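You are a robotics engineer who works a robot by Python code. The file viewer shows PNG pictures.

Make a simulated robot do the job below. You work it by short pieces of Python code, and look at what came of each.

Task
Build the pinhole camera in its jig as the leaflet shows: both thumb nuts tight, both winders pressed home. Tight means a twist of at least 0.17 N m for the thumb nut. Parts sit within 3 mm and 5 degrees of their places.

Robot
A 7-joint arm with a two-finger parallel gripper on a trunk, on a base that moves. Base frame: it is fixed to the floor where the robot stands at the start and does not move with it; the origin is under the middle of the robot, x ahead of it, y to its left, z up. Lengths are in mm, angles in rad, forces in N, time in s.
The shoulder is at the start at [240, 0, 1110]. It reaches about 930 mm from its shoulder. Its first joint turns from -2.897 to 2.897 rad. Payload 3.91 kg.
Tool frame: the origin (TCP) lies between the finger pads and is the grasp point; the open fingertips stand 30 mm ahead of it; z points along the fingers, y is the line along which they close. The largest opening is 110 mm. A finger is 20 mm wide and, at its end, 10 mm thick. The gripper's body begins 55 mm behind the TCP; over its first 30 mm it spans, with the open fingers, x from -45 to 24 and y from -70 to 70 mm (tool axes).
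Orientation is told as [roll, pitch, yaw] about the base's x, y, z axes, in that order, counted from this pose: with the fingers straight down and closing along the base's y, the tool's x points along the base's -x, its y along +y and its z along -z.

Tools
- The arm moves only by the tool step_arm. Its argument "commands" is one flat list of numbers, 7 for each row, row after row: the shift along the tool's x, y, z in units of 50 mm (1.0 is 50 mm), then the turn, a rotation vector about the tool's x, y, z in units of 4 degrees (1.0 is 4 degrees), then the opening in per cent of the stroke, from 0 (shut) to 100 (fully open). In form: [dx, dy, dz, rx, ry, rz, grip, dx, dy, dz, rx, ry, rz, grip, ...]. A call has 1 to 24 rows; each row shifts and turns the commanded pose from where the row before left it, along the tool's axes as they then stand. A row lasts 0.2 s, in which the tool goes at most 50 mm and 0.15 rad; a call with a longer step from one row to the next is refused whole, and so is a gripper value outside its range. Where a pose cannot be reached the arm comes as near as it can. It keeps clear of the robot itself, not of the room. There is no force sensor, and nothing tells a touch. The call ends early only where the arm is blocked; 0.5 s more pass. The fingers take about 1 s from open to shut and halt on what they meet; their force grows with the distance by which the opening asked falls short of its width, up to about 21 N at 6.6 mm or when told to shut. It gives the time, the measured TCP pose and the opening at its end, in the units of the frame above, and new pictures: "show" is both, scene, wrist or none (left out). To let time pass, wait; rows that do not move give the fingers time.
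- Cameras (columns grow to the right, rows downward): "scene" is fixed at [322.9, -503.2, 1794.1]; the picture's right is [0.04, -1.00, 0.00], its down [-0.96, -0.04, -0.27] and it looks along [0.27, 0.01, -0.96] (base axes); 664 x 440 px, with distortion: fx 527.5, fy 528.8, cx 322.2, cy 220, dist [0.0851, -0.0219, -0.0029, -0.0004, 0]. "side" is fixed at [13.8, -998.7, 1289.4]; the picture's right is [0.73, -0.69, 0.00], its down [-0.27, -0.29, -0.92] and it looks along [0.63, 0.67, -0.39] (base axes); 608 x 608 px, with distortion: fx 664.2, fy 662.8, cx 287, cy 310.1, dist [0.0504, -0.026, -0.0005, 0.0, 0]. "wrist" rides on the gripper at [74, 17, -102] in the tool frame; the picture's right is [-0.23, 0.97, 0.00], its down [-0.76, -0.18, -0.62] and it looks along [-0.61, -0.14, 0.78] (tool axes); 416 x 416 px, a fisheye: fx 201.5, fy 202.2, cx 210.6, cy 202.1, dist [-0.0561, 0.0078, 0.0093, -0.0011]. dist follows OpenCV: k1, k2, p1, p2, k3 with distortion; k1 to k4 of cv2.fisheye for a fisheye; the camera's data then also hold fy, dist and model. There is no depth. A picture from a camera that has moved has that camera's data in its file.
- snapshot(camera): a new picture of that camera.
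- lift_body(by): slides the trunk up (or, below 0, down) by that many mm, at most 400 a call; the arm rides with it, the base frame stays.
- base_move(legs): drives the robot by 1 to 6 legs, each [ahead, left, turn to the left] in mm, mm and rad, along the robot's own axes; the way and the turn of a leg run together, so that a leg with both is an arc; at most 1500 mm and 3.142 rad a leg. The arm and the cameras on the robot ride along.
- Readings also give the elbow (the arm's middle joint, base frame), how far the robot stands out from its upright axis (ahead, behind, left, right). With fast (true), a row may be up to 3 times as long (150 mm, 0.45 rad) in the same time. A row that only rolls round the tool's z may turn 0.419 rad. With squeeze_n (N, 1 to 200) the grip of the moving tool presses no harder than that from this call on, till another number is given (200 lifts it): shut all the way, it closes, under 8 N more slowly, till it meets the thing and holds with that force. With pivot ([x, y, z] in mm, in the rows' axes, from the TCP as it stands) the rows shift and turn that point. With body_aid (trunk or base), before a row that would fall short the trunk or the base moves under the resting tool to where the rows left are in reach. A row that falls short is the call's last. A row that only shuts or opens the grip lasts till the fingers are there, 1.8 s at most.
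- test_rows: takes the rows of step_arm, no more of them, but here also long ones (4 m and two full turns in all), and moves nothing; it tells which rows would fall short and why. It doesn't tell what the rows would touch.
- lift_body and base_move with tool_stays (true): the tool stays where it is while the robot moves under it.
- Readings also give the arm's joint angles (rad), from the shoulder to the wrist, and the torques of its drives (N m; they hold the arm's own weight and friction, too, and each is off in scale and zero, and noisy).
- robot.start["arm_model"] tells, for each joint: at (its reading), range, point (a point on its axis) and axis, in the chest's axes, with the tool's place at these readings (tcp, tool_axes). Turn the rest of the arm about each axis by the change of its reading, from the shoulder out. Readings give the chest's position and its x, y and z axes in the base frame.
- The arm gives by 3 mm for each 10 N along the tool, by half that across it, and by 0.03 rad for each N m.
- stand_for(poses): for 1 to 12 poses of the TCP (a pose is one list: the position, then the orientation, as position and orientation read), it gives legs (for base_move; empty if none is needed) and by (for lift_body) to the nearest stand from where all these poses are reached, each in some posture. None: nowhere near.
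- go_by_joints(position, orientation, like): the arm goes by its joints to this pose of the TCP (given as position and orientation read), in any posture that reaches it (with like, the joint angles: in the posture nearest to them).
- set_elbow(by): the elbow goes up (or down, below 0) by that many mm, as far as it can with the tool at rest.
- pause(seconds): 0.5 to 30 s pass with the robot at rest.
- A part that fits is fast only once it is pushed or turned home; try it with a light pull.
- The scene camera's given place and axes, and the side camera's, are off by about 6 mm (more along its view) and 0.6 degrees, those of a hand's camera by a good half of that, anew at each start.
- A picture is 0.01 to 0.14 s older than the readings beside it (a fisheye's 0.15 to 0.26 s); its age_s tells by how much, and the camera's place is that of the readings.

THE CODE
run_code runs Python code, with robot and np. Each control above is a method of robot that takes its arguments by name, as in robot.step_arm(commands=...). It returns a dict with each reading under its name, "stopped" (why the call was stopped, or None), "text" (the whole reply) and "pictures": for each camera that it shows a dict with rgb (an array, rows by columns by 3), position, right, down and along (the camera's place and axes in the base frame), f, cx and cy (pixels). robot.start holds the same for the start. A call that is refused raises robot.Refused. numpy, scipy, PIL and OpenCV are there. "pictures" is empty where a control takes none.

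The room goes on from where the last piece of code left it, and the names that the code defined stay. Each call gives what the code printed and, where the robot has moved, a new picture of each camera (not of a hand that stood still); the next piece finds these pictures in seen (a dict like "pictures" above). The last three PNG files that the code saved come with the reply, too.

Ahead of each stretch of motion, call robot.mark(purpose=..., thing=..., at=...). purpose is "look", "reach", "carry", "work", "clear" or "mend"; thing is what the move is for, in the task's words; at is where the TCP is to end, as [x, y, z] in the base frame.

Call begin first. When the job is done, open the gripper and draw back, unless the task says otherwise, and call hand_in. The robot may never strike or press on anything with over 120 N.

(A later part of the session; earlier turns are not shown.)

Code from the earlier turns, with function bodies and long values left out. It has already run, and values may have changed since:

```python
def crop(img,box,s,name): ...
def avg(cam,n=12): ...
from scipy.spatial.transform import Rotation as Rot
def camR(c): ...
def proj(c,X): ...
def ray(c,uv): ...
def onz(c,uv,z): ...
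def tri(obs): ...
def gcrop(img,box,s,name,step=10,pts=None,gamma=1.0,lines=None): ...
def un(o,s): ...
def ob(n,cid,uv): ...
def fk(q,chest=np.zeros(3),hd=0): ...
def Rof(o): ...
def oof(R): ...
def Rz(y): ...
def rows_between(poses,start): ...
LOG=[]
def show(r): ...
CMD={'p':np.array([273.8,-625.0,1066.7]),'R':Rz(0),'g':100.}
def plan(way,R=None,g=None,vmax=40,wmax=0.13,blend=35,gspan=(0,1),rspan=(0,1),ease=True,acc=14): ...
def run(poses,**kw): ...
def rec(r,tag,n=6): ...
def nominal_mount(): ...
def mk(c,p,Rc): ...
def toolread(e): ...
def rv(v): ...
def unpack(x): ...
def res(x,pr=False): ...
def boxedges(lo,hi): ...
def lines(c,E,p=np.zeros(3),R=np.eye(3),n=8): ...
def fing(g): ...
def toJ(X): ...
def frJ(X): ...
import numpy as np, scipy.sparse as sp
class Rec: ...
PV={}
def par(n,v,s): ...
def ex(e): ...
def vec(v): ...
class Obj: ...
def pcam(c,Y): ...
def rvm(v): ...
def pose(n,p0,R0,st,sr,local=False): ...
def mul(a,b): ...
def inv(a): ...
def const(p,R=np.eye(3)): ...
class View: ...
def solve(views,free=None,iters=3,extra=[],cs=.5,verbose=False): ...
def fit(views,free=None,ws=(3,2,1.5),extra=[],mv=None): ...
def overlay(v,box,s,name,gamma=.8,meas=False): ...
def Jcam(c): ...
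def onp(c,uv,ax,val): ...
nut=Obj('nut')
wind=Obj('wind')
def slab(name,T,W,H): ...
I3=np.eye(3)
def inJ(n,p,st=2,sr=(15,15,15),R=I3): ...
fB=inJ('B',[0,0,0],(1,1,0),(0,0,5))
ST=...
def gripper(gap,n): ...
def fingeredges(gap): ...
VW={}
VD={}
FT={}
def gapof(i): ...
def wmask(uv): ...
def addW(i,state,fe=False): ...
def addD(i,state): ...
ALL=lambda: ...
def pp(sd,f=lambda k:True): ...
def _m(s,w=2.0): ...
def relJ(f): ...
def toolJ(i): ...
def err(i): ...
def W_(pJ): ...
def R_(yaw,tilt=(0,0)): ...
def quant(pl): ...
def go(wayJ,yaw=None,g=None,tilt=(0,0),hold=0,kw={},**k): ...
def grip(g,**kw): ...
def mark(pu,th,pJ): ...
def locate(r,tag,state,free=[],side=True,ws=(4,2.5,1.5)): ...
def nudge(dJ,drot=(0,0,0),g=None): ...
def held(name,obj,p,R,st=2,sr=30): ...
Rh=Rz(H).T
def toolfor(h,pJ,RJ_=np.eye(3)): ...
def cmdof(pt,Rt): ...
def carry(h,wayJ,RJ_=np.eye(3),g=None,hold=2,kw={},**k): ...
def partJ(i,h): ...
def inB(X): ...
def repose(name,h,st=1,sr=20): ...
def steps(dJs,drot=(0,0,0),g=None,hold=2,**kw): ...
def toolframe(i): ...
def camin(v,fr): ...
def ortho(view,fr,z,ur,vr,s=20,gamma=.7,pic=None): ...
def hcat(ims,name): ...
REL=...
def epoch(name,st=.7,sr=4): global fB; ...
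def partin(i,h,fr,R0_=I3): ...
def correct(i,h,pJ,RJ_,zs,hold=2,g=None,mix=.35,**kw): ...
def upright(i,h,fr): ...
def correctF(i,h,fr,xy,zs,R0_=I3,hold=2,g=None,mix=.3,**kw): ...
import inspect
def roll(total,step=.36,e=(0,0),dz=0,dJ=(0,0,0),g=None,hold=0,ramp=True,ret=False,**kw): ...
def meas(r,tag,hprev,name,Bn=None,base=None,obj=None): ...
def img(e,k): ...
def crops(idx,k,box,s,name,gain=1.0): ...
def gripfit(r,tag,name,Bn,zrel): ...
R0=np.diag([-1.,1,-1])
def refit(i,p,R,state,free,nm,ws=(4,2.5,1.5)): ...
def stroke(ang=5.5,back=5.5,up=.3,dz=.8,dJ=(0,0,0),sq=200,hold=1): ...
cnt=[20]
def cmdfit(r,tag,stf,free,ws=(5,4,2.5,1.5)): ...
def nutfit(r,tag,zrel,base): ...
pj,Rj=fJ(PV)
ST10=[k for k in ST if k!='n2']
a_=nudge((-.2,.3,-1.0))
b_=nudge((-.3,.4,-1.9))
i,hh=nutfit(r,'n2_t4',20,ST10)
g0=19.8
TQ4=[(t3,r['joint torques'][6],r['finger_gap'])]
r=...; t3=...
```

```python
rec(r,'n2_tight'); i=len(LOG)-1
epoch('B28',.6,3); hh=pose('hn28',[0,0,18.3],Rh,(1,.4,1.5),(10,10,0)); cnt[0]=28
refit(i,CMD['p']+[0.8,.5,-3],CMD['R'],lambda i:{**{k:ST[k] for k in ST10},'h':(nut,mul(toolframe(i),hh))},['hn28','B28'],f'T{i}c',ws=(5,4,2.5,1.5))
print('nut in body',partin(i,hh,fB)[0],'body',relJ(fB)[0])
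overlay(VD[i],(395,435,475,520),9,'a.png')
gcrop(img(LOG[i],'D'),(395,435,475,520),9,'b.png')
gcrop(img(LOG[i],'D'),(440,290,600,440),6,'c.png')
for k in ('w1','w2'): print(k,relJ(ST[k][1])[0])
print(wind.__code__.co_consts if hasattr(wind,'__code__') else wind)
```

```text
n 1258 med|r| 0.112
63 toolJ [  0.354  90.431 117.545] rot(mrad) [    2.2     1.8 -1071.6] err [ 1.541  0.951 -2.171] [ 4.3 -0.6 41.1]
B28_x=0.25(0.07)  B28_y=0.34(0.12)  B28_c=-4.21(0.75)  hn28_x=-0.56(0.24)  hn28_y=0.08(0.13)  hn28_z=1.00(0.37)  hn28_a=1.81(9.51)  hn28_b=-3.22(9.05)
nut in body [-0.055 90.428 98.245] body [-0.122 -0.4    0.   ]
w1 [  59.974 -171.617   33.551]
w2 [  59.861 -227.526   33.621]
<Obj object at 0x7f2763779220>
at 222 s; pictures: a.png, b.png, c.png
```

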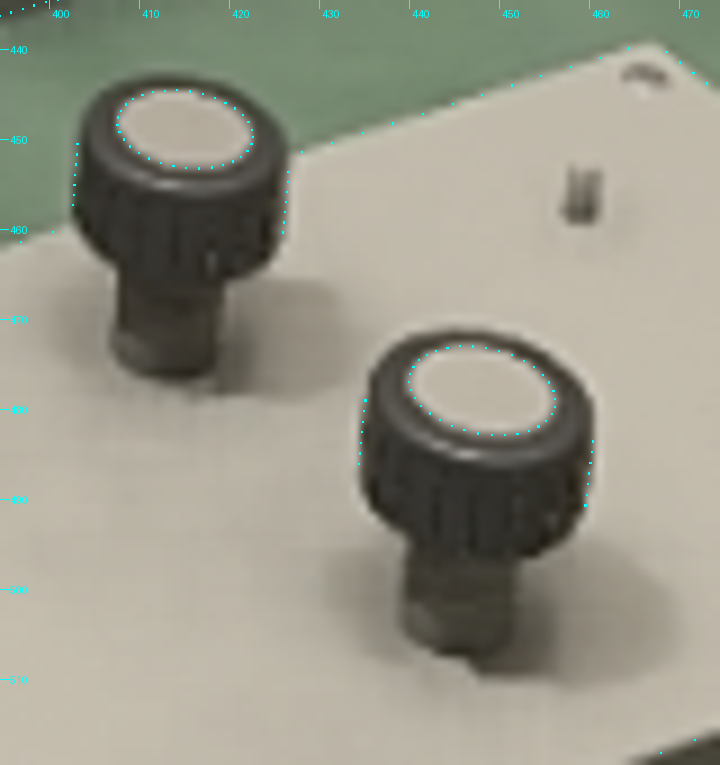

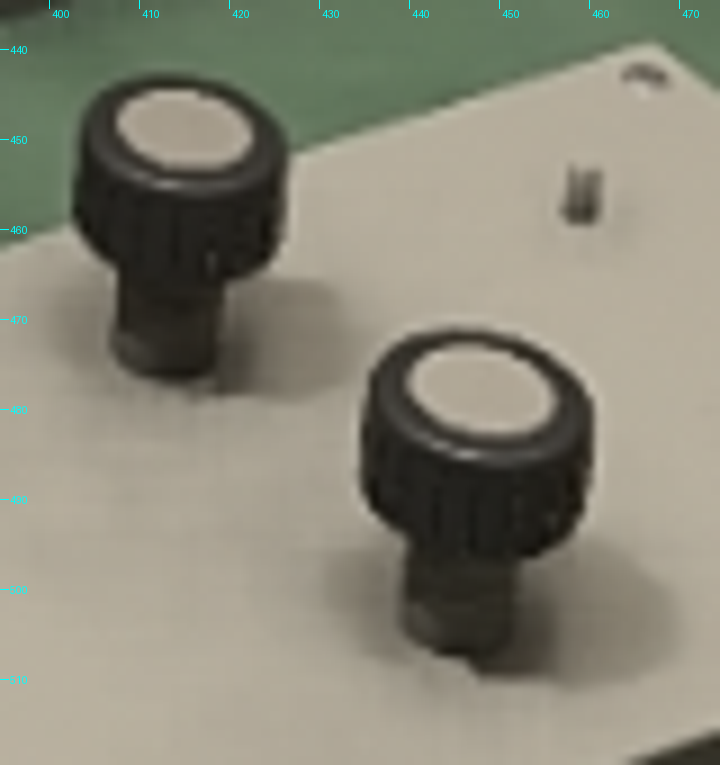

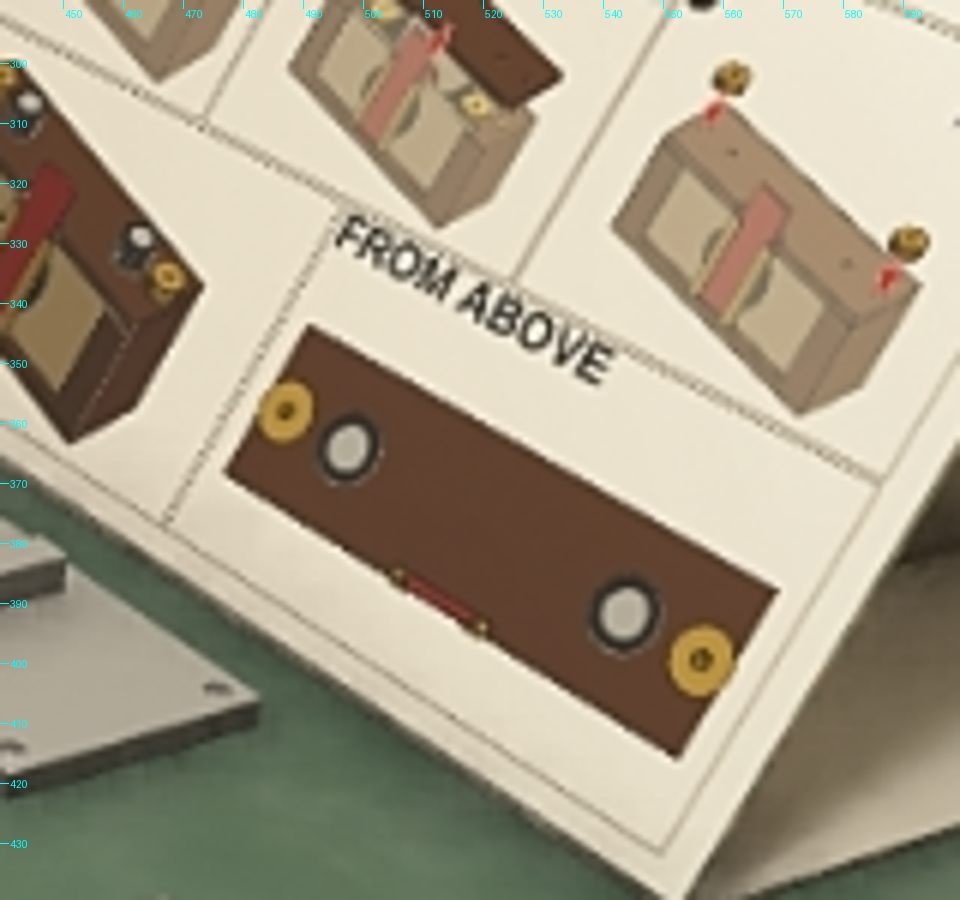

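```python
gcrop(img(LOG[i],'S'),(240,60,400,140),7,'a.png')
gcrop(img(LOG[i],'D'),(370,265,480,370),8,'b.png')
gcrop(img(LOG[58],'W'),(85,140,165,220),9,'c.png')
print([a for a in dir(wind) if not a.startswith('_')]); print({a:getattr(wind,a) for a in dir(wind) if not a.startswith('_') and not callable(getattr(wind,a))})
print([(k,round(PV[k],2)) for k in PV if k.startswith('w')])
```

```text
['E', 'O', 'box', 'circ', 'cyl', 'hidden', 'name', 'occ', 'poly', 'rect', 'seg']
{'E': [{'f': <function Obj.cyl.<locals>.f at 0x7f276359a2a0>, 'L': np.float64(13.0), 'tag': ''}, {'f': <function Obj.cyl.<locals>.f at 0x7f276359a340>, 'L': np.float64(13.0), 'tag': ''}, {'f': <function Obj.circ.<locals>.<lambda> at 0x7f276359a700>, 'L': 56.52, 'tag': ''}], 'O': [('c', <function vec.<locals>.<lambda> at 0x7f2763599ee0>, <function vec.<locals>.<lambda> at 0x7f276359a160>, <function ex.<locals>.<lambda> at 0x7f276359a200>), ('c', <function vec.<locals>.<lambda> at 0x7f276359a980>, <function vec.<locals>.<lambda> at 0x7f276359ac00>, <function ex.<locals>.<lambda> at 0x7f276359aca0>)], 'name': 'wind'}
[('wR', np.float64(12.66)), ('wc', np.float64(8.1)), ('w1_x', np.float64(-0.83)), ('w1_y', np.float64(0.38)), ('w1_z', np.float64(-0.05)), ('w1_a', np.float64(-6.68)), ('w1_b', np.float64(-6.13)), ('w1_c', 0.0), ('w2_x', np.float64(-0.94)), ('w2_y', np.float64(0.47)), ('w2_z', np.float64(0.02)), ('w2_a', np.float64(-7.85)), ('w2_b', np.float64(-0.1)), ('w2_c', 0.0)]
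at 222 s; pictures: a.png, b.png, c.png
```

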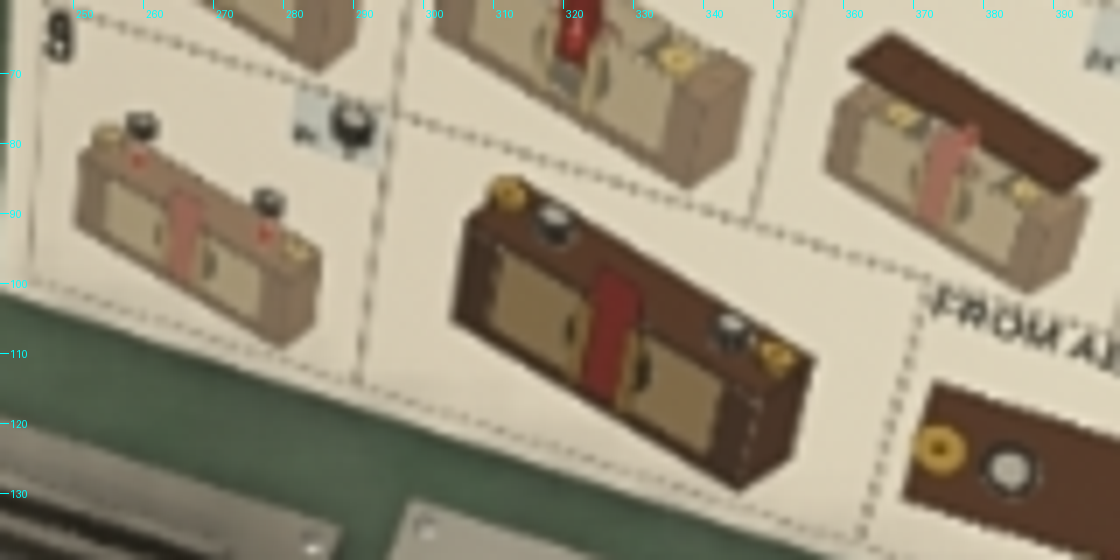

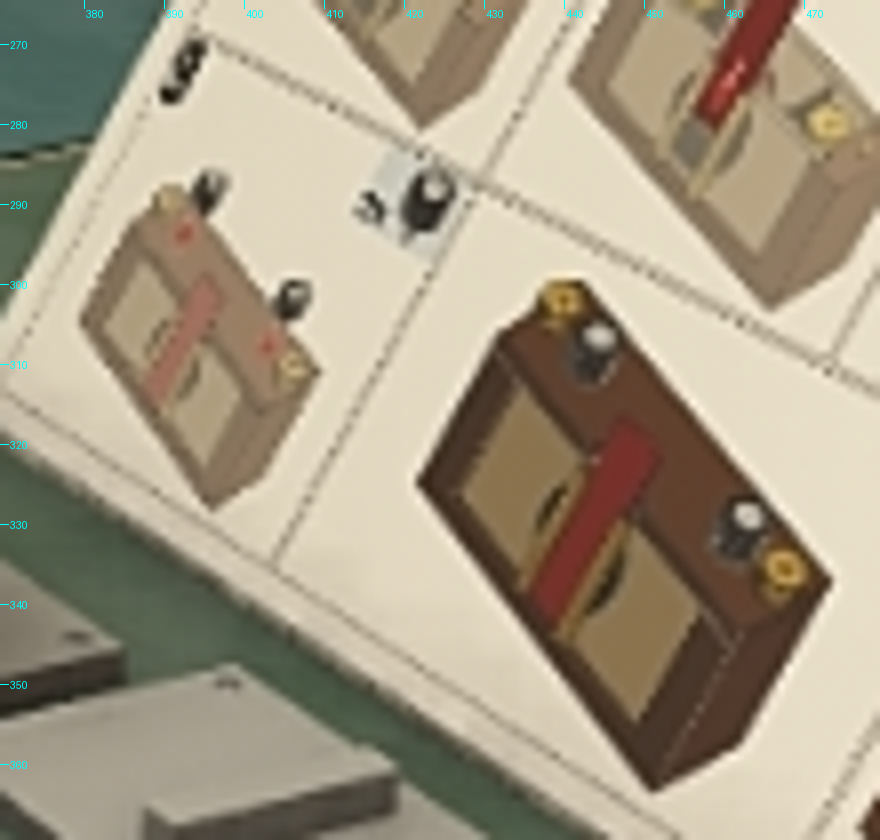

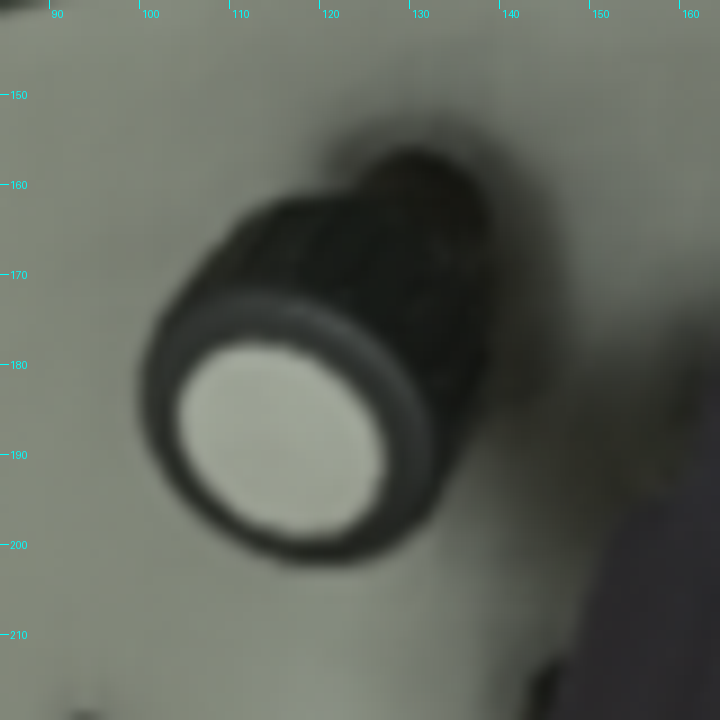

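```python
REL['n2']=(nut,pose('n2fin',[0.0,90.3,98.25],I3,.5,(5,5,0)))
ST['n2']=(nut,mul(fB,REL['n2'][1]))
pw1=relJ(ST['w1'][1])[0]; pw2=relJ(ST['w2'][1])[0]
mark('clear','thumb nut',(0,89.7,145))
r=grip(36)
tgt=(pw1[0],pw1[1],52.0); YW=np.radians(65)
mark('reach','winder',tgt)
pl=quant(plan([W_(w) for w in [(-0.5,89.7,150),(pw1[0],pw1[1],146),tgt]],R=R_(YW,(0,0)),g=36,blend=30,rspan=(.02,.9),wmax=.145))
print(len(pl)); print(np.array([np.r_[Rj.T@(p_-pj),np.degrees(oof(Rj.T@R__)[2])] for p_,R__,_ in pl]).round(0))
r=run(pl+[pl[-1]]*2)
```

```text
{'stopped': None, 'clock': 222.4, 'position': [555.5, -381.5, 943.0], 'orientation': [0.003, -0.003, -1.407], 'finger_gap': 39.3}
 q [-0.639, 1.592, 1.381, 2.363, 1.422, 1.688, 2.812]  tq [1.01, 13.85, -8.32, -1.29, 0.09, 0.14, -0.02]  elbow [579.1, -23.9, 1100.3]  chest [169.7, -209.9, 1087.4]
 cmd [ 554.212 -381.983  946.39 ] [ 0.    -0.    -1.407]  read-cmd [ 1.288  0.483 -3.39 ]
20
[[  -1.   89.  127.  -64.]
 [   1.   84.  140.  -58.]
 [   5.   67.  149.  -50.]
 [   9.   47.  149.  -42.]
 [  14.   27.  149.  -34.]
 [  18.    7.  149.  -26.]
 [  23.  -12.  148.  -18.]
 [  28.  -32.  148.  -10.]
 [  32.  -52.  148.   -2.]
 [  37.  -72.  147.    6.]
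 [  41.  -92.  147.   15.]
 [  46. -112.  147.   23.]
 [  51. -132.  146.   31.]
 [  55. -151.  145.   39.]
 [  59. -167.  134.   47.]
 [  60. -171.  114.   55.]
 [  60. -171.   94.   63.]
 [  60. -171.   73.   65.]
 [  60. -171.   59.   65.]
 [  60. -171.   52.   65.]]
{'stopped': None, 'clock': 226.9, 'position': [537.0, -646.7, 875.4], 'orientation': [0.001, -0.005, 0.833], 'finger_gap': 39.3}
 q [0.161, 1.721, 1.733, 1.758, 1.452, 1.391, 0.41]  tq [0.94, 18.61, -10.24, -1.63, 0.02, 0.1, 0.01]  elbow [614.9, -299.2, 1142.3]  chest [170.1, -210.4, 1094.7]
 cmd [ 536.844 -648.481  877.944] [ 0.002 -0.003  0.841]  read-cmd [ 0.156  1.781 -2.544]
at 227 s; pictures: scene, wrist, side
```

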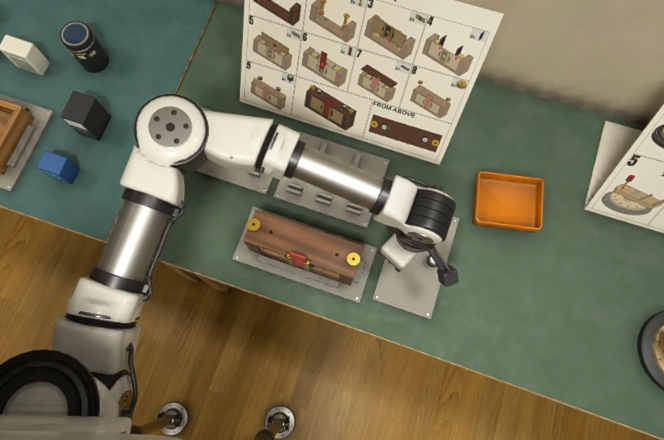

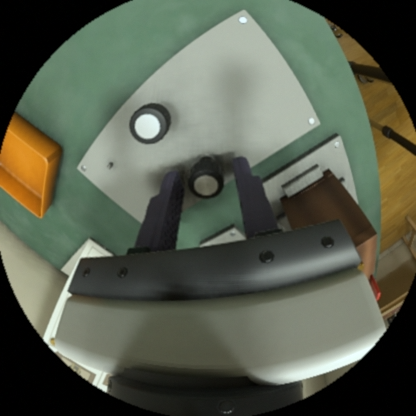

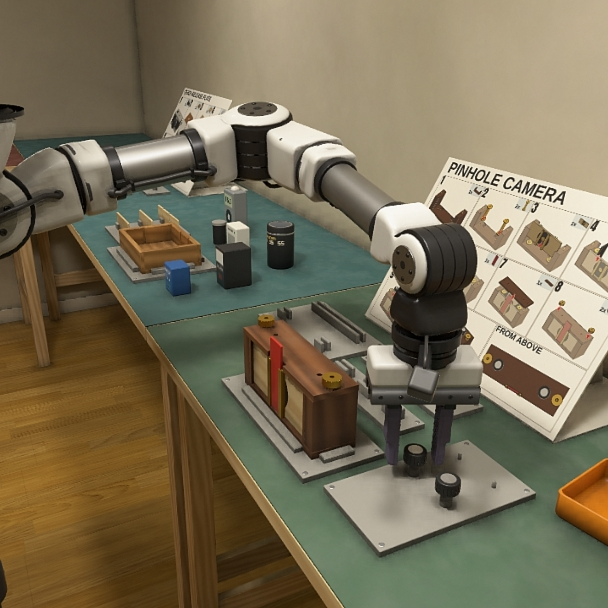

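```python
epoch('B29',.6,3); cnt[0]=29
rec(r,'w1_at'); i=len(LOG)-1
refit(i,CMD['p']+[0.2,1.2,-2.3],CMD['R'],ST,['B29','n2fin'],f'T{i}c',ws=(5,4,2.5,1.5))
p_,R__=mul(inv(FT[i]),ST['w1'][1])(PV); print('w1 in tool',p_,'body',relJ(fB)[0])
overlay(VW[i],(120,90,290,240),5,'a.png'); overlay(VD[i],(375,420,475,520),8,'b.png')
```

```text
n 1164 med|r| 0.106
64 toolJ [  59.393 -171.593   49.649] rot(mrad) [  -0.    -7.5 1129.4] err [-0.551 -0.304 -2.151] [ 3.6 -4.  -5.1]
n2fin_x=-0.03(0.29)  n2fin_y=-0.07(0.43)  n2fin_z=-0.18(0.26)  n2fin_a=-0.02(4.94)  n2fin_b=-0.08(4.93)  B29_x=0.03(0.06)  B29_y=-0.24(0.12)  B29_c=1.88(0.76)
w1 in tool [-0.106 -0.535 16.099] body [-0.092 -0.644  0.   ]
at 227 s; pictures: a.png, b.png
```

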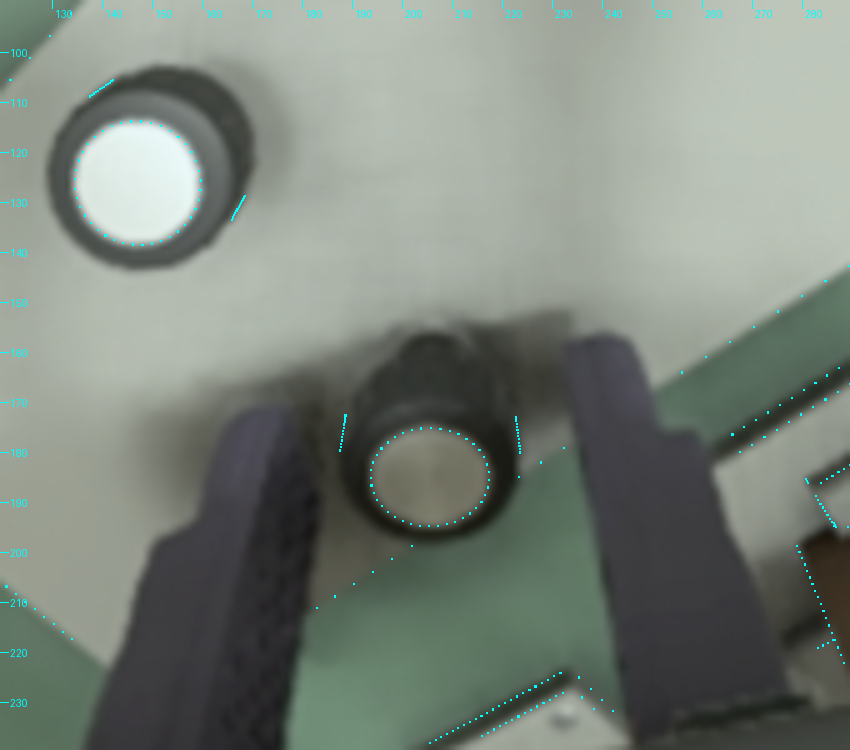

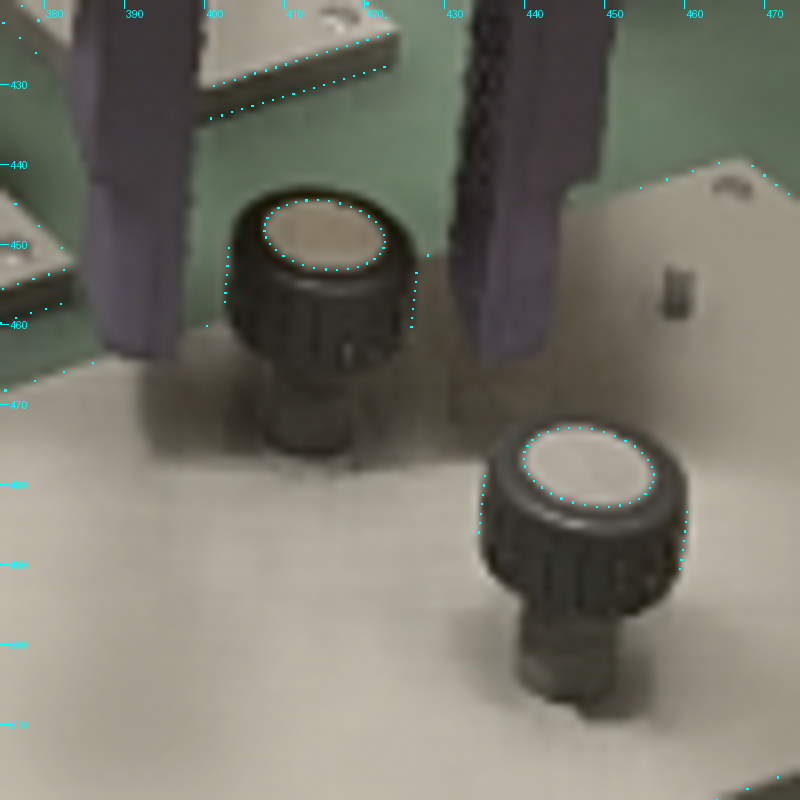

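```python
CMD['p']=CMD['p']+np.array([0,0,-2.3])
a_=nudge((.5,-.1,1.9))
r=run([a_,(a_[0],a_[1],0)],squeeze_n=200)
ph=inB([0,60,0]); tgt=(ph[0],ph[1],149)
mark('carry','winder',(ph[0],ph[1],120))
if 19<r['finger_gap']<27:
    r=go([(pw1[0],pw1[1],165),(ph[0],ph[1],165),tgt],hold=2,blend=45,acc=12)
```

```text
{'stopped': None, 'clock': 227.8, 'position': [537.5, -646.7, 878.0], 'orientation': [0.001, -0.005, 0.833], 'finger_gap': 23.6}
 q [0.159, 1.724, 1.73, 1.758, 1.45, 1.393, 0.412]  tq [1.41, 18.2, -10.18, -1.64, 0.04, 0.07, 0.0]  elbow [614.3, -300.2, 1142.8]  chest [170.0, -210.5, 1094.7]
 cmd [ 537.295 -648.725  877.543] [ 0.002 -0.003  0.841]  read-cmd [0.205 2.025 0.457]
{'stopped': None, 'clock': 230.8, 'position': [547.6, -410.1, 975.4], 'orientation': [0.001, -0.005, 0.833], 'finger_gap': 23.4}
 q [-0.574, 1.827, 1.428, 2.321, 1.29, 1.501, 0.552]  tq [1.2, 13.97, -8.33, -2.39, -0.03, 0.2, -0.06]  elbow [579.5, -48.9, 1197.8]  chest [170.4, -209.9, 1100.7]
 cmd [ 546.801 -410.349  975.42 ] [ 0.002 -0.003  0.841]  read-cmd [ 0.799  0.249 -0.02 ]
at 231 s; pictures: scene, wrist, side
```

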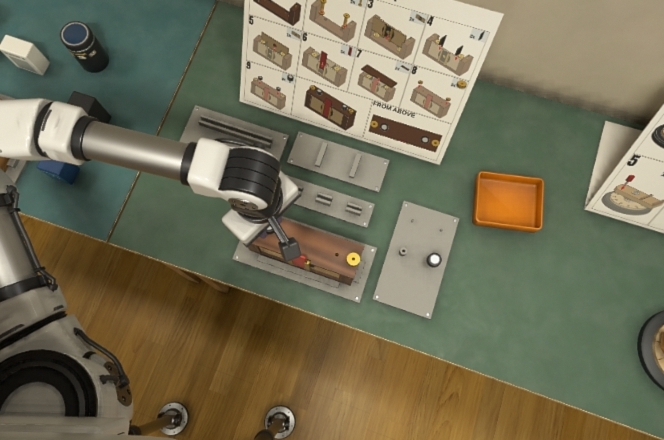

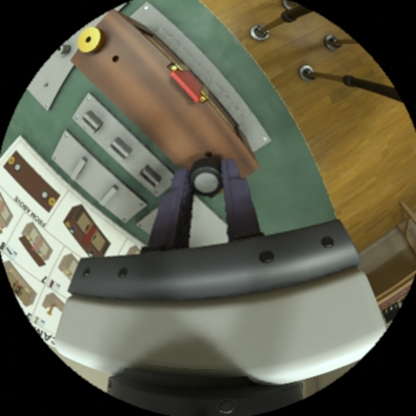

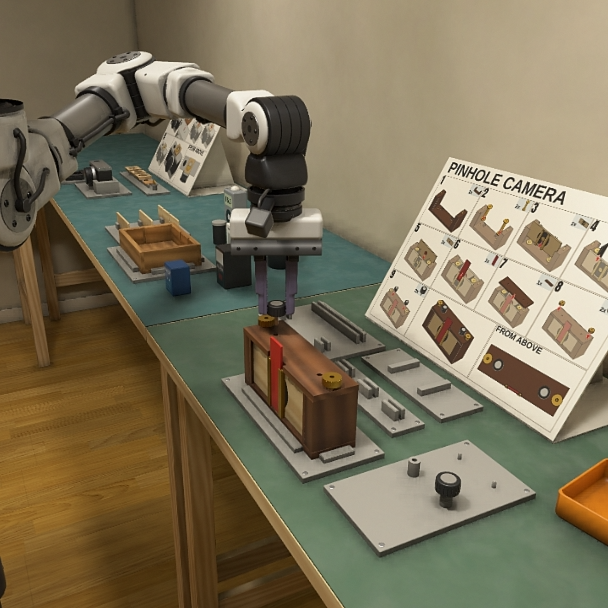

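```python
ST11=[k for k in ST if k!='w1']
def wfit(r,tag,hprev,base,st=.4,sr=(8,8,0)):
    cnt[0]+=1; Bn=f'B{cnt[0]}'; nm=f'hw{cnt[0]}'
    epoch(Bn,.5,3)
    h=repose(nm,hprev,st,sr)
    i=cmdfit(r,tag,lambda i:{**{k:ST[k] for k in base},'h':(wind,mul(toolframe(i),h))},[nm,Bn])
    print('winder in tool',h(PV)[0],'in body',partin(i,h,fB),'body',relJ(fB)[0]); return i,h
hw=pose('hw0',[0,0,18.3],Rh,1,(10,10,0))
i,hw=wfit(r,'w1_over',hw,ST11,st=1.)
overlay(VW[i],(165,125,250,210),9,'a.png'); overlay(VD[i],(250,290,305,345),14,'b.png')
crops([i],'D',(250,290,305,345),14,'c.png',1.3)
```

```text
n 1437 med|r| 0.089
65 toolJ [  1.719  59.783 148.819] rot(mrad) [  -0.2   -4.6 1128.8] err [ 1.401 -0.475  0.018] [ 1.3 -2.2 -5.7]
B30_x=-0.00(0.06)  B30_y=-0.02(0.10)  B30_c=-0.18(0.63)  hw30_x=0.77(0.25)  hw30_y=-0.13(0.13)  hw30_z=-0.42(0.33)  hw30_a=0.01(7.64)  hw30_b=1.67(7.55)
winder in tool [ 0.77  -0.128 17.875] in body (array([  1.15 ,  59.777, 130.94 ]), array([   2.9,   -0.8, -433.9])) body [-0.093 -0.66   0.   ]
at 231 s; pictures: a.png, b.png, c.png
```

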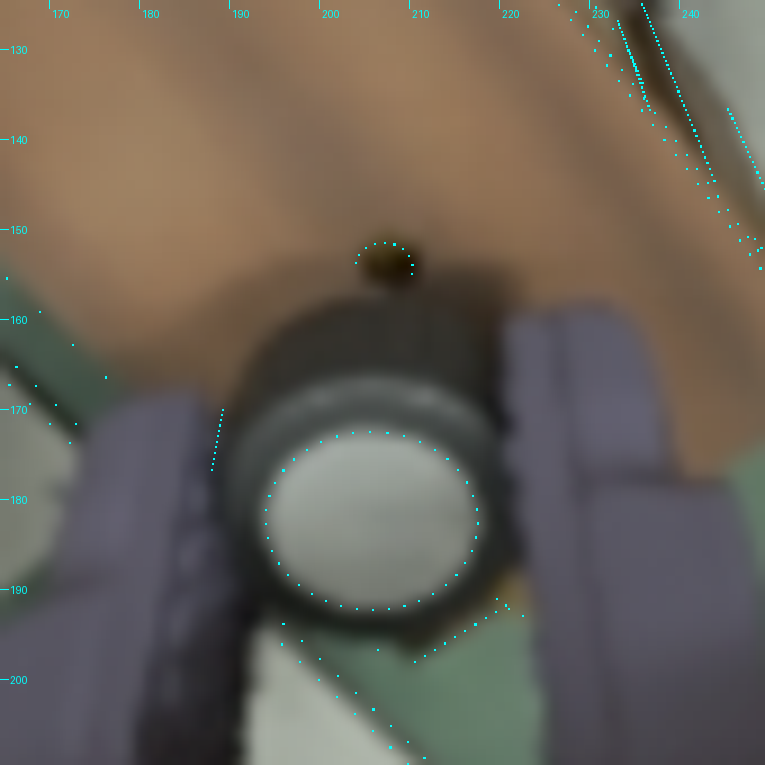

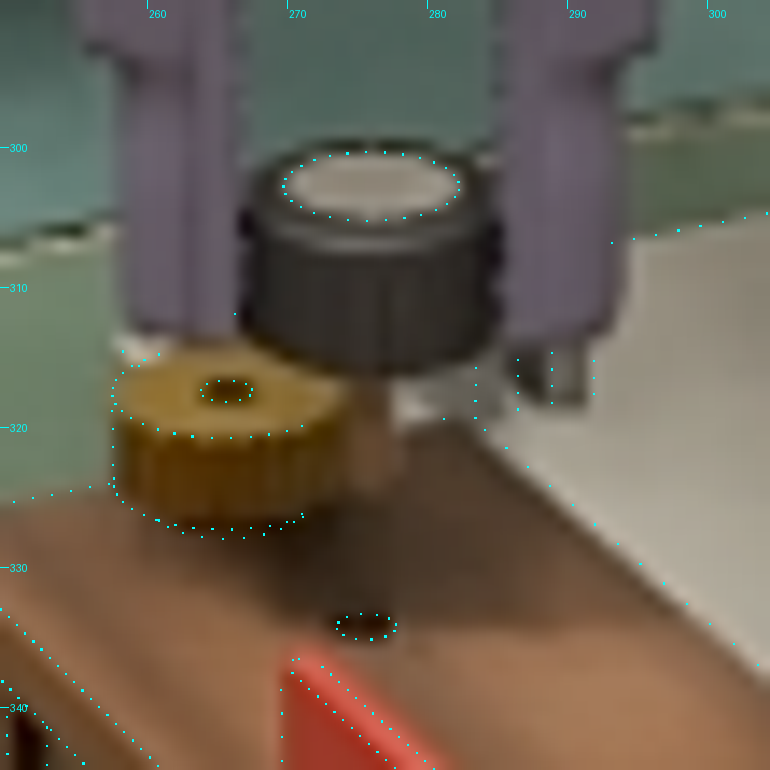

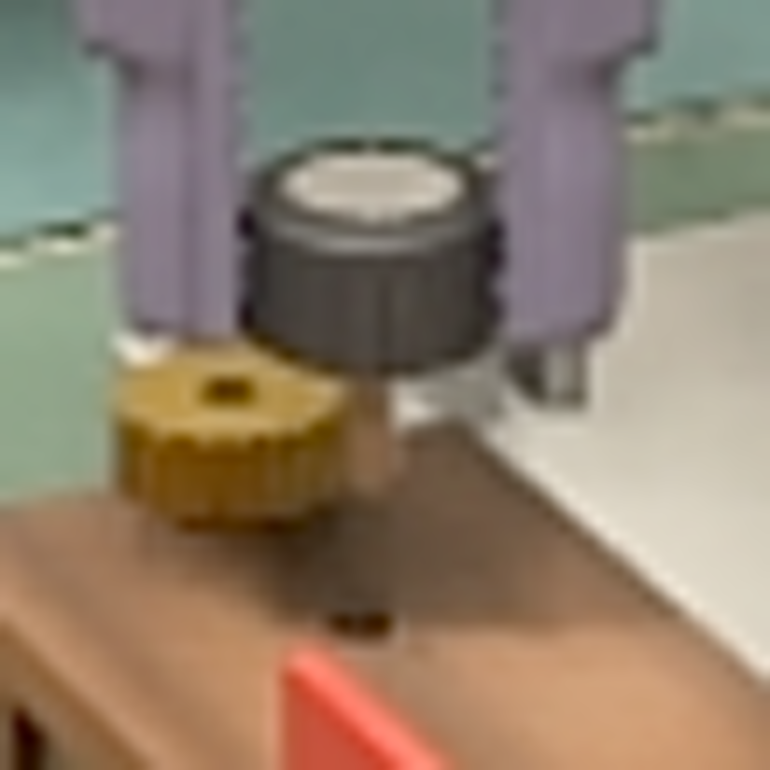

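```python
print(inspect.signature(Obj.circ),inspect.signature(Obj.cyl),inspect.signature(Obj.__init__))
print(REL['lid'][1](PV)[0], Rot.from_matrix(REL['lid'][1](PV)[1]).as_rotvec())
def ray_plane(view_i,px,z,cam='W'):
    pass
print([a for a in dir(VW[i]) if not a.startswith('_')])
a=np.asarray(img(LOG[i],'W'),float)[146:162,199:217]
np.set_printoptions(linewidth=200)
print(a[:,:,0].round(0).astype(int))
```

```text
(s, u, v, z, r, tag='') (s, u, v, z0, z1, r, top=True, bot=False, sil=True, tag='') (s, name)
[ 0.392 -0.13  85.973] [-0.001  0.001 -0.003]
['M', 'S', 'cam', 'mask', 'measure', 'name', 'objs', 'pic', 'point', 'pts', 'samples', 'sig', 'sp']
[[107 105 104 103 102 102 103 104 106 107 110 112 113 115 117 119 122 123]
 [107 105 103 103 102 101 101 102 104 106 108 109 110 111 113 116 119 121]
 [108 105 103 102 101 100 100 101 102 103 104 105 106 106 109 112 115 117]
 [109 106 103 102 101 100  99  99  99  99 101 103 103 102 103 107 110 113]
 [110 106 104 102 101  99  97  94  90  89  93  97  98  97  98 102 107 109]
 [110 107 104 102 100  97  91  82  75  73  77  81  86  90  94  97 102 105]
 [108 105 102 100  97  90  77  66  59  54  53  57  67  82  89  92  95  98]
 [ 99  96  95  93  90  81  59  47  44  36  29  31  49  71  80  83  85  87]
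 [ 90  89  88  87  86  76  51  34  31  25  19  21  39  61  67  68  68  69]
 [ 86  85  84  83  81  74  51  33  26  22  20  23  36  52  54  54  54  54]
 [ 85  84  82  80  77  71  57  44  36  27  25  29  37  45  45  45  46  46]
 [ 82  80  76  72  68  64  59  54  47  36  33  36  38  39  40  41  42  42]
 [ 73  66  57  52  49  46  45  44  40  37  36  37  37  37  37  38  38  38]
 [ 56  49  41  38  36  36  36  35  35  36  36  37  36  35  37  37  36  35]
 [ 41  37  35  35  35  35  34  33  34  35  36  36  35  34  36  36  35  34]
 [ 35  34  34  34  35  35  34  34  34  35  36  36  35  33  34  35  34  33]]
at 231 s; pictures: none, as the robot has not moved
```

```python
hole=Obj('hole'); hole.circ(0,0,0,2.9)
fh=pose('holeL',[0,60,86],I3,(1,1,0),(0,0,0))
st_={**{k:ST[k] for k in ST11},'h':(wind,mul(toolframe(i),hw)),'hole':(hole,mul(fB,fh))}
vs=[addW(i,st_),addD(i,st_)]
fr=set(FT[i].keys)|set(k for k in PV if k.startswith('holeL_') or k.startswith('lidR_') or k.startswith('B30_') or k.startswith('hw30_'))
sd=fit(vs,free=fr,ws=(2,1.5,1.2)); pp(sd,lambda k:k not in FT[i].keys)
print('hole',fh(PV)[0],'lid',REL['lid'][1](PV)[0],'winder',partin(i,hw,fB))
overlay(VW[i],(190,140,225,175),20,'a.png')
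```

```text
n 1412 med|r| 0.078
lidR_x=0.02(0.12)  lidR_y=-0.43(0.16)  lidR_z=0.08(0.13)  lidR_a=-1.23(1.19)  lidR_b=1.34(1.77)  lidR_c=3.38(1.48)  B30_x=0.19(0.07)  B30_y=0.26(0.14)  B30_c=-1.02(0.68)  hw30_x=0.75(0.26)  hw30_y=-0.12(0.13)  hw30_z=-0.39(0.34)  hw30_a=0.06(7.66)  hw30_b=1.40(7.57)  holeL_x=-0.10(0.47)  holeL_y=0.06(0.87)
hole [-0.099 60.059 86.   ] lid [ 0.022 -0.429 85.884] winder (array([  1.115,  59.713, 130.824]), array([   2.2,   -0.6, -433.5]))
at 231 s; pictures: a.png
```

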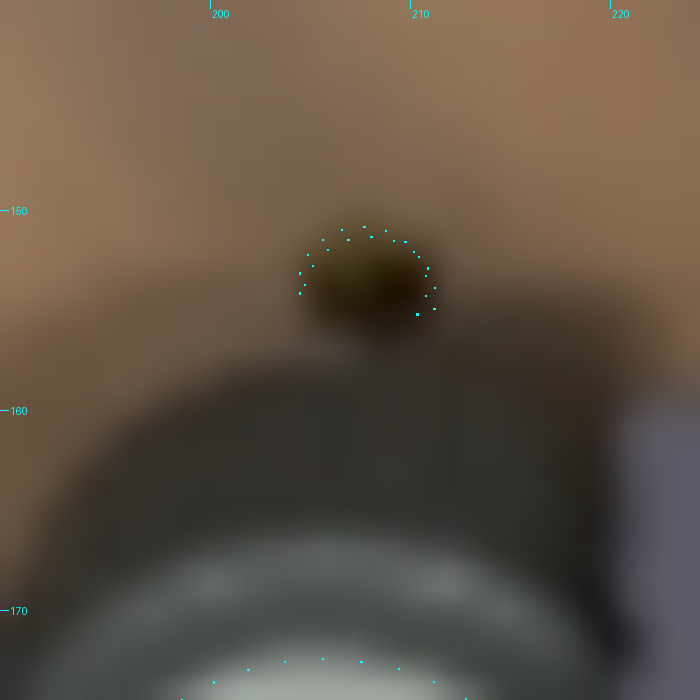

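```python
r=correctF(i,hw,fB,(0.05,60.3),[125,119.5,116.5,113.5],upright(i,hw,fB),mix=.25)
i,hw=wfit(r,'w1_in',hw,ST11)
overlay(VW[i],(165,125,250,210),9,'a.png'); overlay(VD[i],(250,295,305,350),14,'b.png')
```

```text
{'stopped': None, 'clock': 232.1, 'position': [547.0, -409.6, 957.3], 'orientation': [0.001, -0.005, 0.833], 'finger_gap': 23.4}
 q [-0.569, 1.808, 1.491, 2.34, 1.346, 1.468, 0.538]  tq [1.1, 14.13, -8.44, -2.08, 0.0, 0.17, 0.0]  elbow [582.5, -53.2, 1193.8]  chest [169.5, -209.8, 1106.5]
 cmd [ 546.39  -409.367  958.006] [ 0.002 -0.001  0.839]  read-cmd [ 0.61  -0.233 -0.706]
n 1386 med|r| 0.076
66 toolJ [  0.307  60.526 131.009] rot(mrad) [  -0.7   -2.6 1127.4] err [ 0.663 -0.301 -0.374] [ 0.9 -2.5 -5.6]
B31_x=0.02(0.06)  B31_y=0.09(0.11)  B31_c=-0.02(0.62)  hw31_x=0.02(0.20)  hw31_y=-0.07(0.11)  hw31_z=0.02(0.25)  hw31_a=1.15(7.55)  hw31_b=0.69(7.61)
winder in tool [ 0.767 -0.189 17.934] in body (array([ -0.474,  60.076, 113.074]), array([   0.1,   -2. , -434.4])) body [ 0.113 -0.288  0.   ]
at 232 s; pictures: scene, wrist, side, a.png, b.png
```

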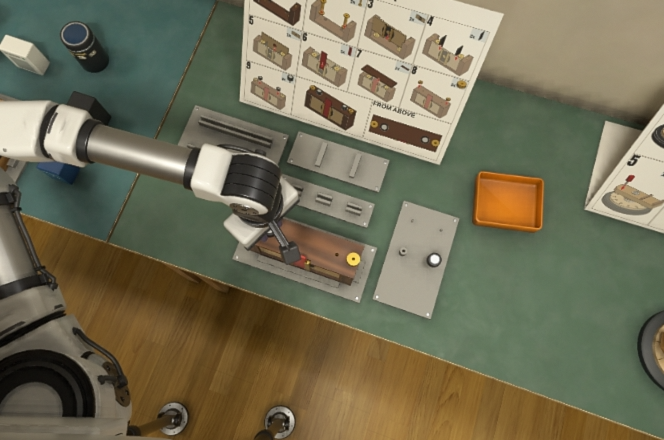

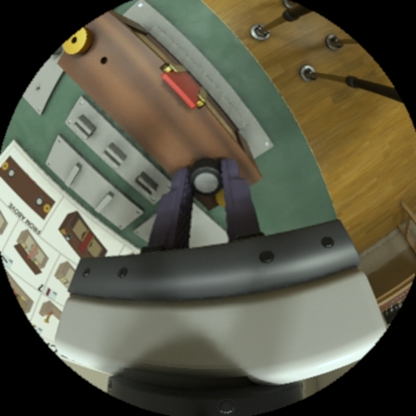

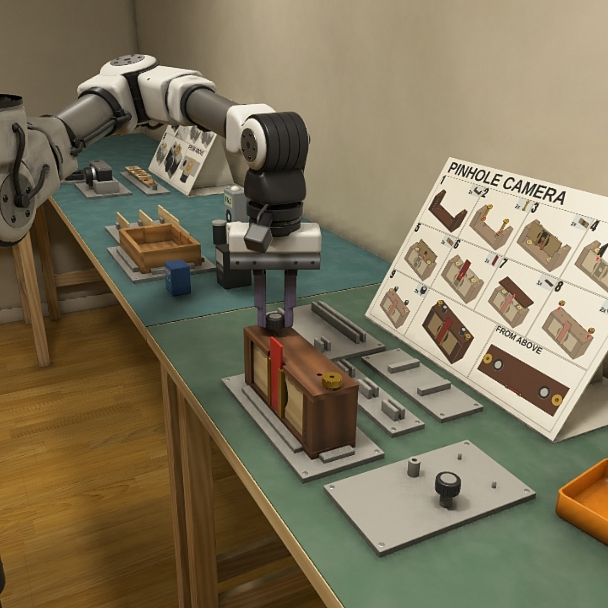

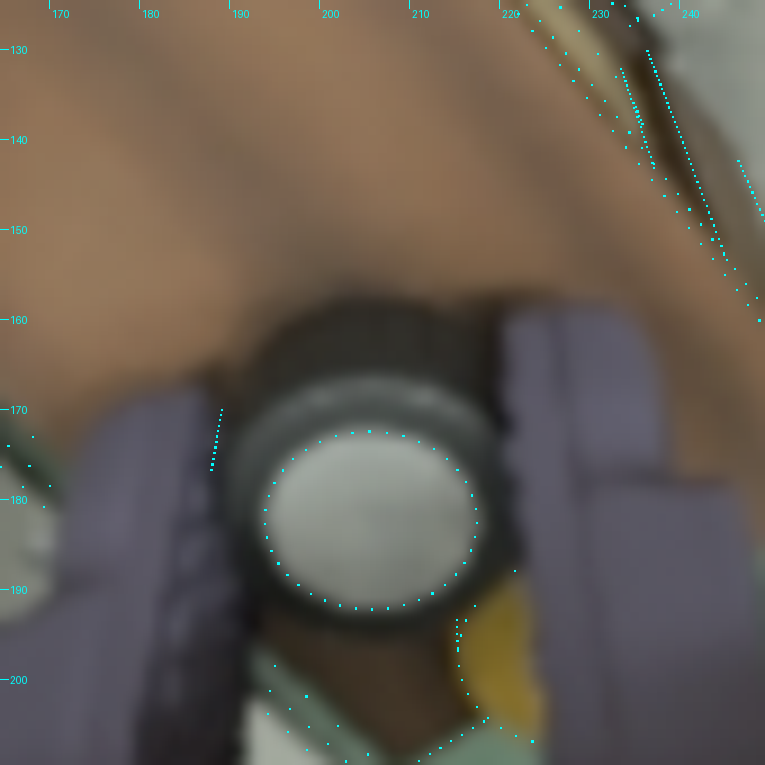

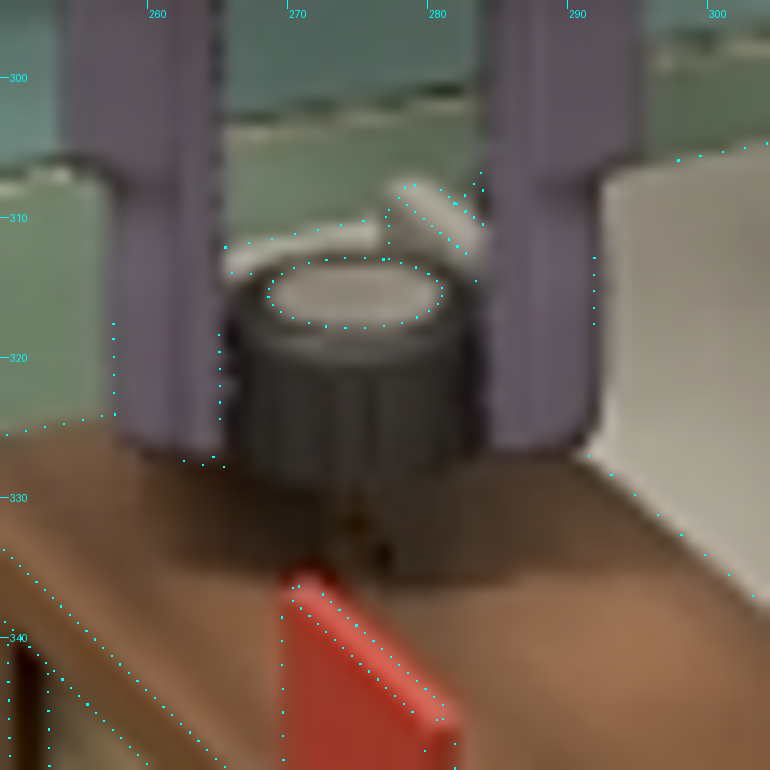

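```python
mark('work','winder',(0,60,118))
r=correctF(i,hw,fB,(0.0,60.25),[109,106,103.5,101.5,100.3],upright(i,hw,fB),mix=.15)
i,hw=wfit(r,'w1_down',hw,ST11,st=.8)
overlay(VW[i],(165,125,250,210),9,'a.png'); overlay(VD[i],(250,295,305,350),14,'b.png')
```

```text
{'stopped': None, 'clock': 233.6, 'position': [547.6, -410.4, 945.5], 'orientation': [0.006, 0.001, 0.834], 'finger_gap': 23.4}
 q [-0.565, 1.792, 1.524, 2.339, 1.372, 1.452, 0.541]  tq [1.16, 13.75, -8.7, -2.16, 0.01, 0.17, -0.01]  elbow [583.5, -51.5, 1187.4]  chest [169.5, -209.8, 1106.5]
 cmd [ 547.016 -409.302  945.13 ] [ 0.004 -0.001  0.838]  read-cmd [ 0.584 -1.098  0.37 ]
n 1390 med|r| 0.082
67 toolJ [  1.383  60.772 118.645] rot(mrad) [   5.1    2.1 1127.3] err [ 1.13  -0.417  0.136] [ 0.2  3.6 -4.8]
B32_x=-0.03(0.06)  B32_y=-0.07(0.10)  B32_c=-0.24(0.61)  hw32_x=0.04(0.25)  hw32_y=-0.01(0.12)  hw32_z=-0.07(0.32)  hw32_a=1.50(7.48)  hw32_b=1.22(7.57)
winder in tool [ 0.804 -0.195 17.865] in body (array([  0.475,  60.334, 100.78 ]), array([  -4.8,    3.5, -434.3])) body [ 0.084 -0.361  0.   ]
at 234 s; pictures: scene, wrist, side, a.png, b.png
```

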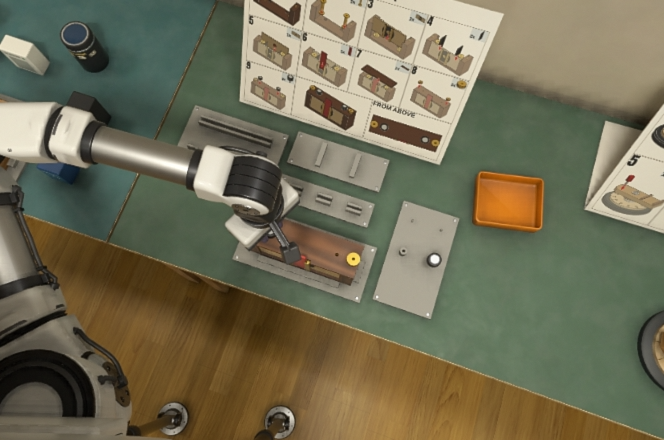

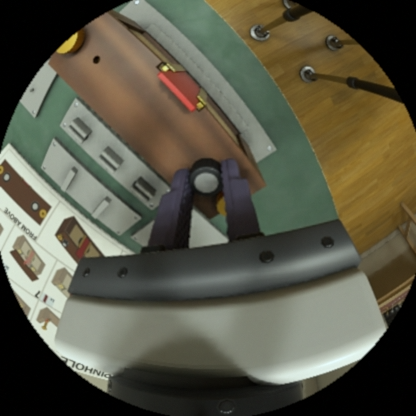

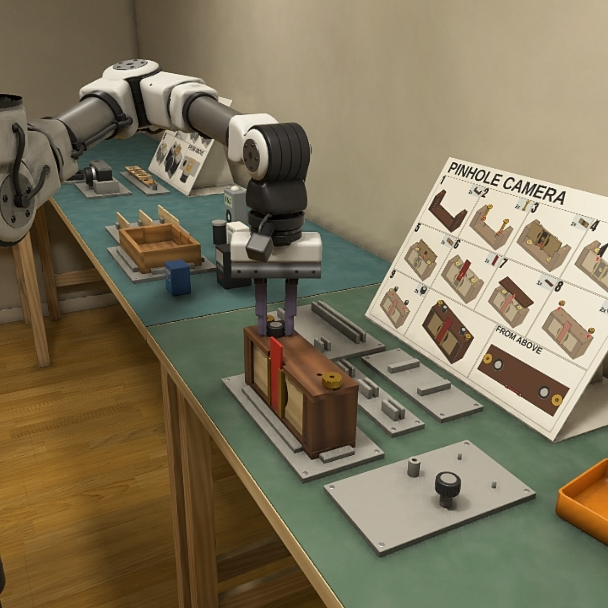

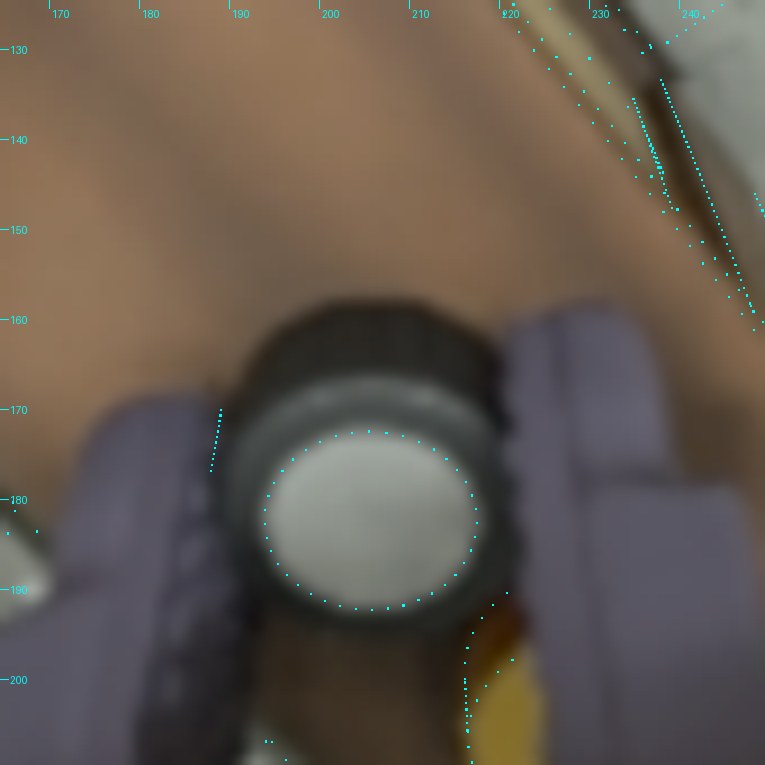

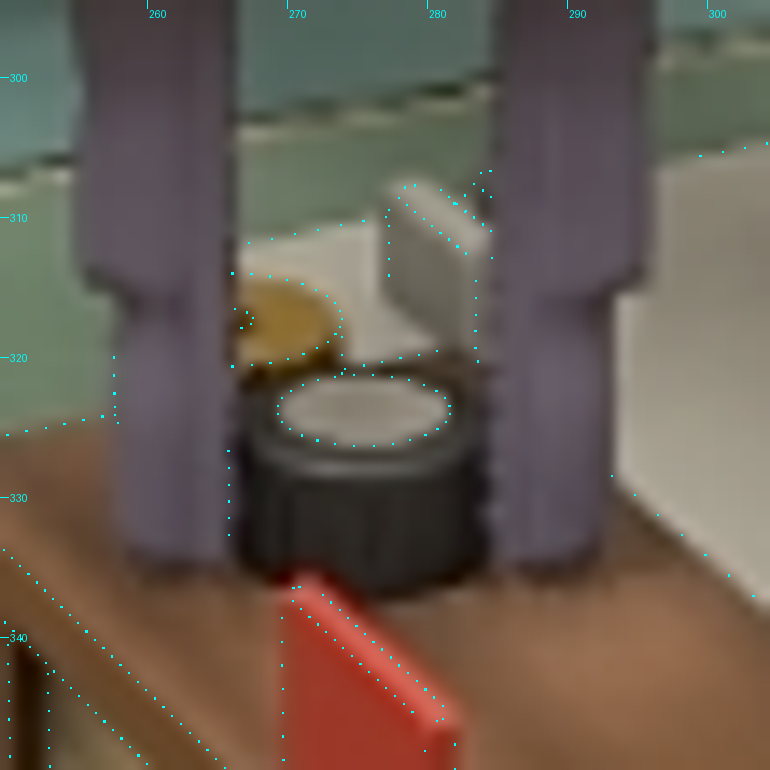

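```python
r=steps([(-.2,0,-1.5),(-.3,0,-3.0)],hold=2)
i,hw=wfit(r,'w1_press',hw,ST11,st=.8)
crops([i-1,i],'D',(255,310,297,345),14,'a.png',1.3)
crops([i-1,i],'W',(175,145,240,210),9,'b.png',1.2)
```

```text
{'stopped': None, 'clock': 234.5, 'position': [546.8, -409.5, 945.1], 'orientation': [-0.001, -0.001, 0.836], 'finger_gap': 23.4}
 q [-0.567, 1.792, 1.525, 2.344, 1.381, 1.449, 0.534]  tq [0.63, 12.67, -5.02, -0.79, -0.5, 0.54, 0.01]  elbow [583.5, -51.5, 1187.4]  chest [169.3, -209.8, 1106.7]
 cmd [ 546.727 -409.209  942.13 ] [ 0.004 -0.001  0.838]  read-cmd [ 0.073 -0.291  2.97 ]
n 1427 med|r| 0.081
68 toolJ [  0.619  60.336 118.071] rot(mrad) [  -2.6    1.3 1127.5] err [ 0.561 -0.705  2.562] [-4.3 -2.7 -4.6]
B33_x=-0.03(0.06)  B33_y=0.01(0.10)  B33_c=0.24(0.61)  hw33_x=0.04(0.24)  hw33_y=0.02(0.12)  hw33_z=-0.04(0.31)  hw33_a=0.90(7.50)  hw33_b=0.67(7.57)
winder in tool [ 0.845 -0.176 17.823] in body (array([ -0.144,  59.808, 100.25 ]), array([  -6.6,   -5. , -434.3])) body [ 0.054 -0.351  0.   ]
at 235 s; pictures: scene, wrist, side, a.png, b.png
```

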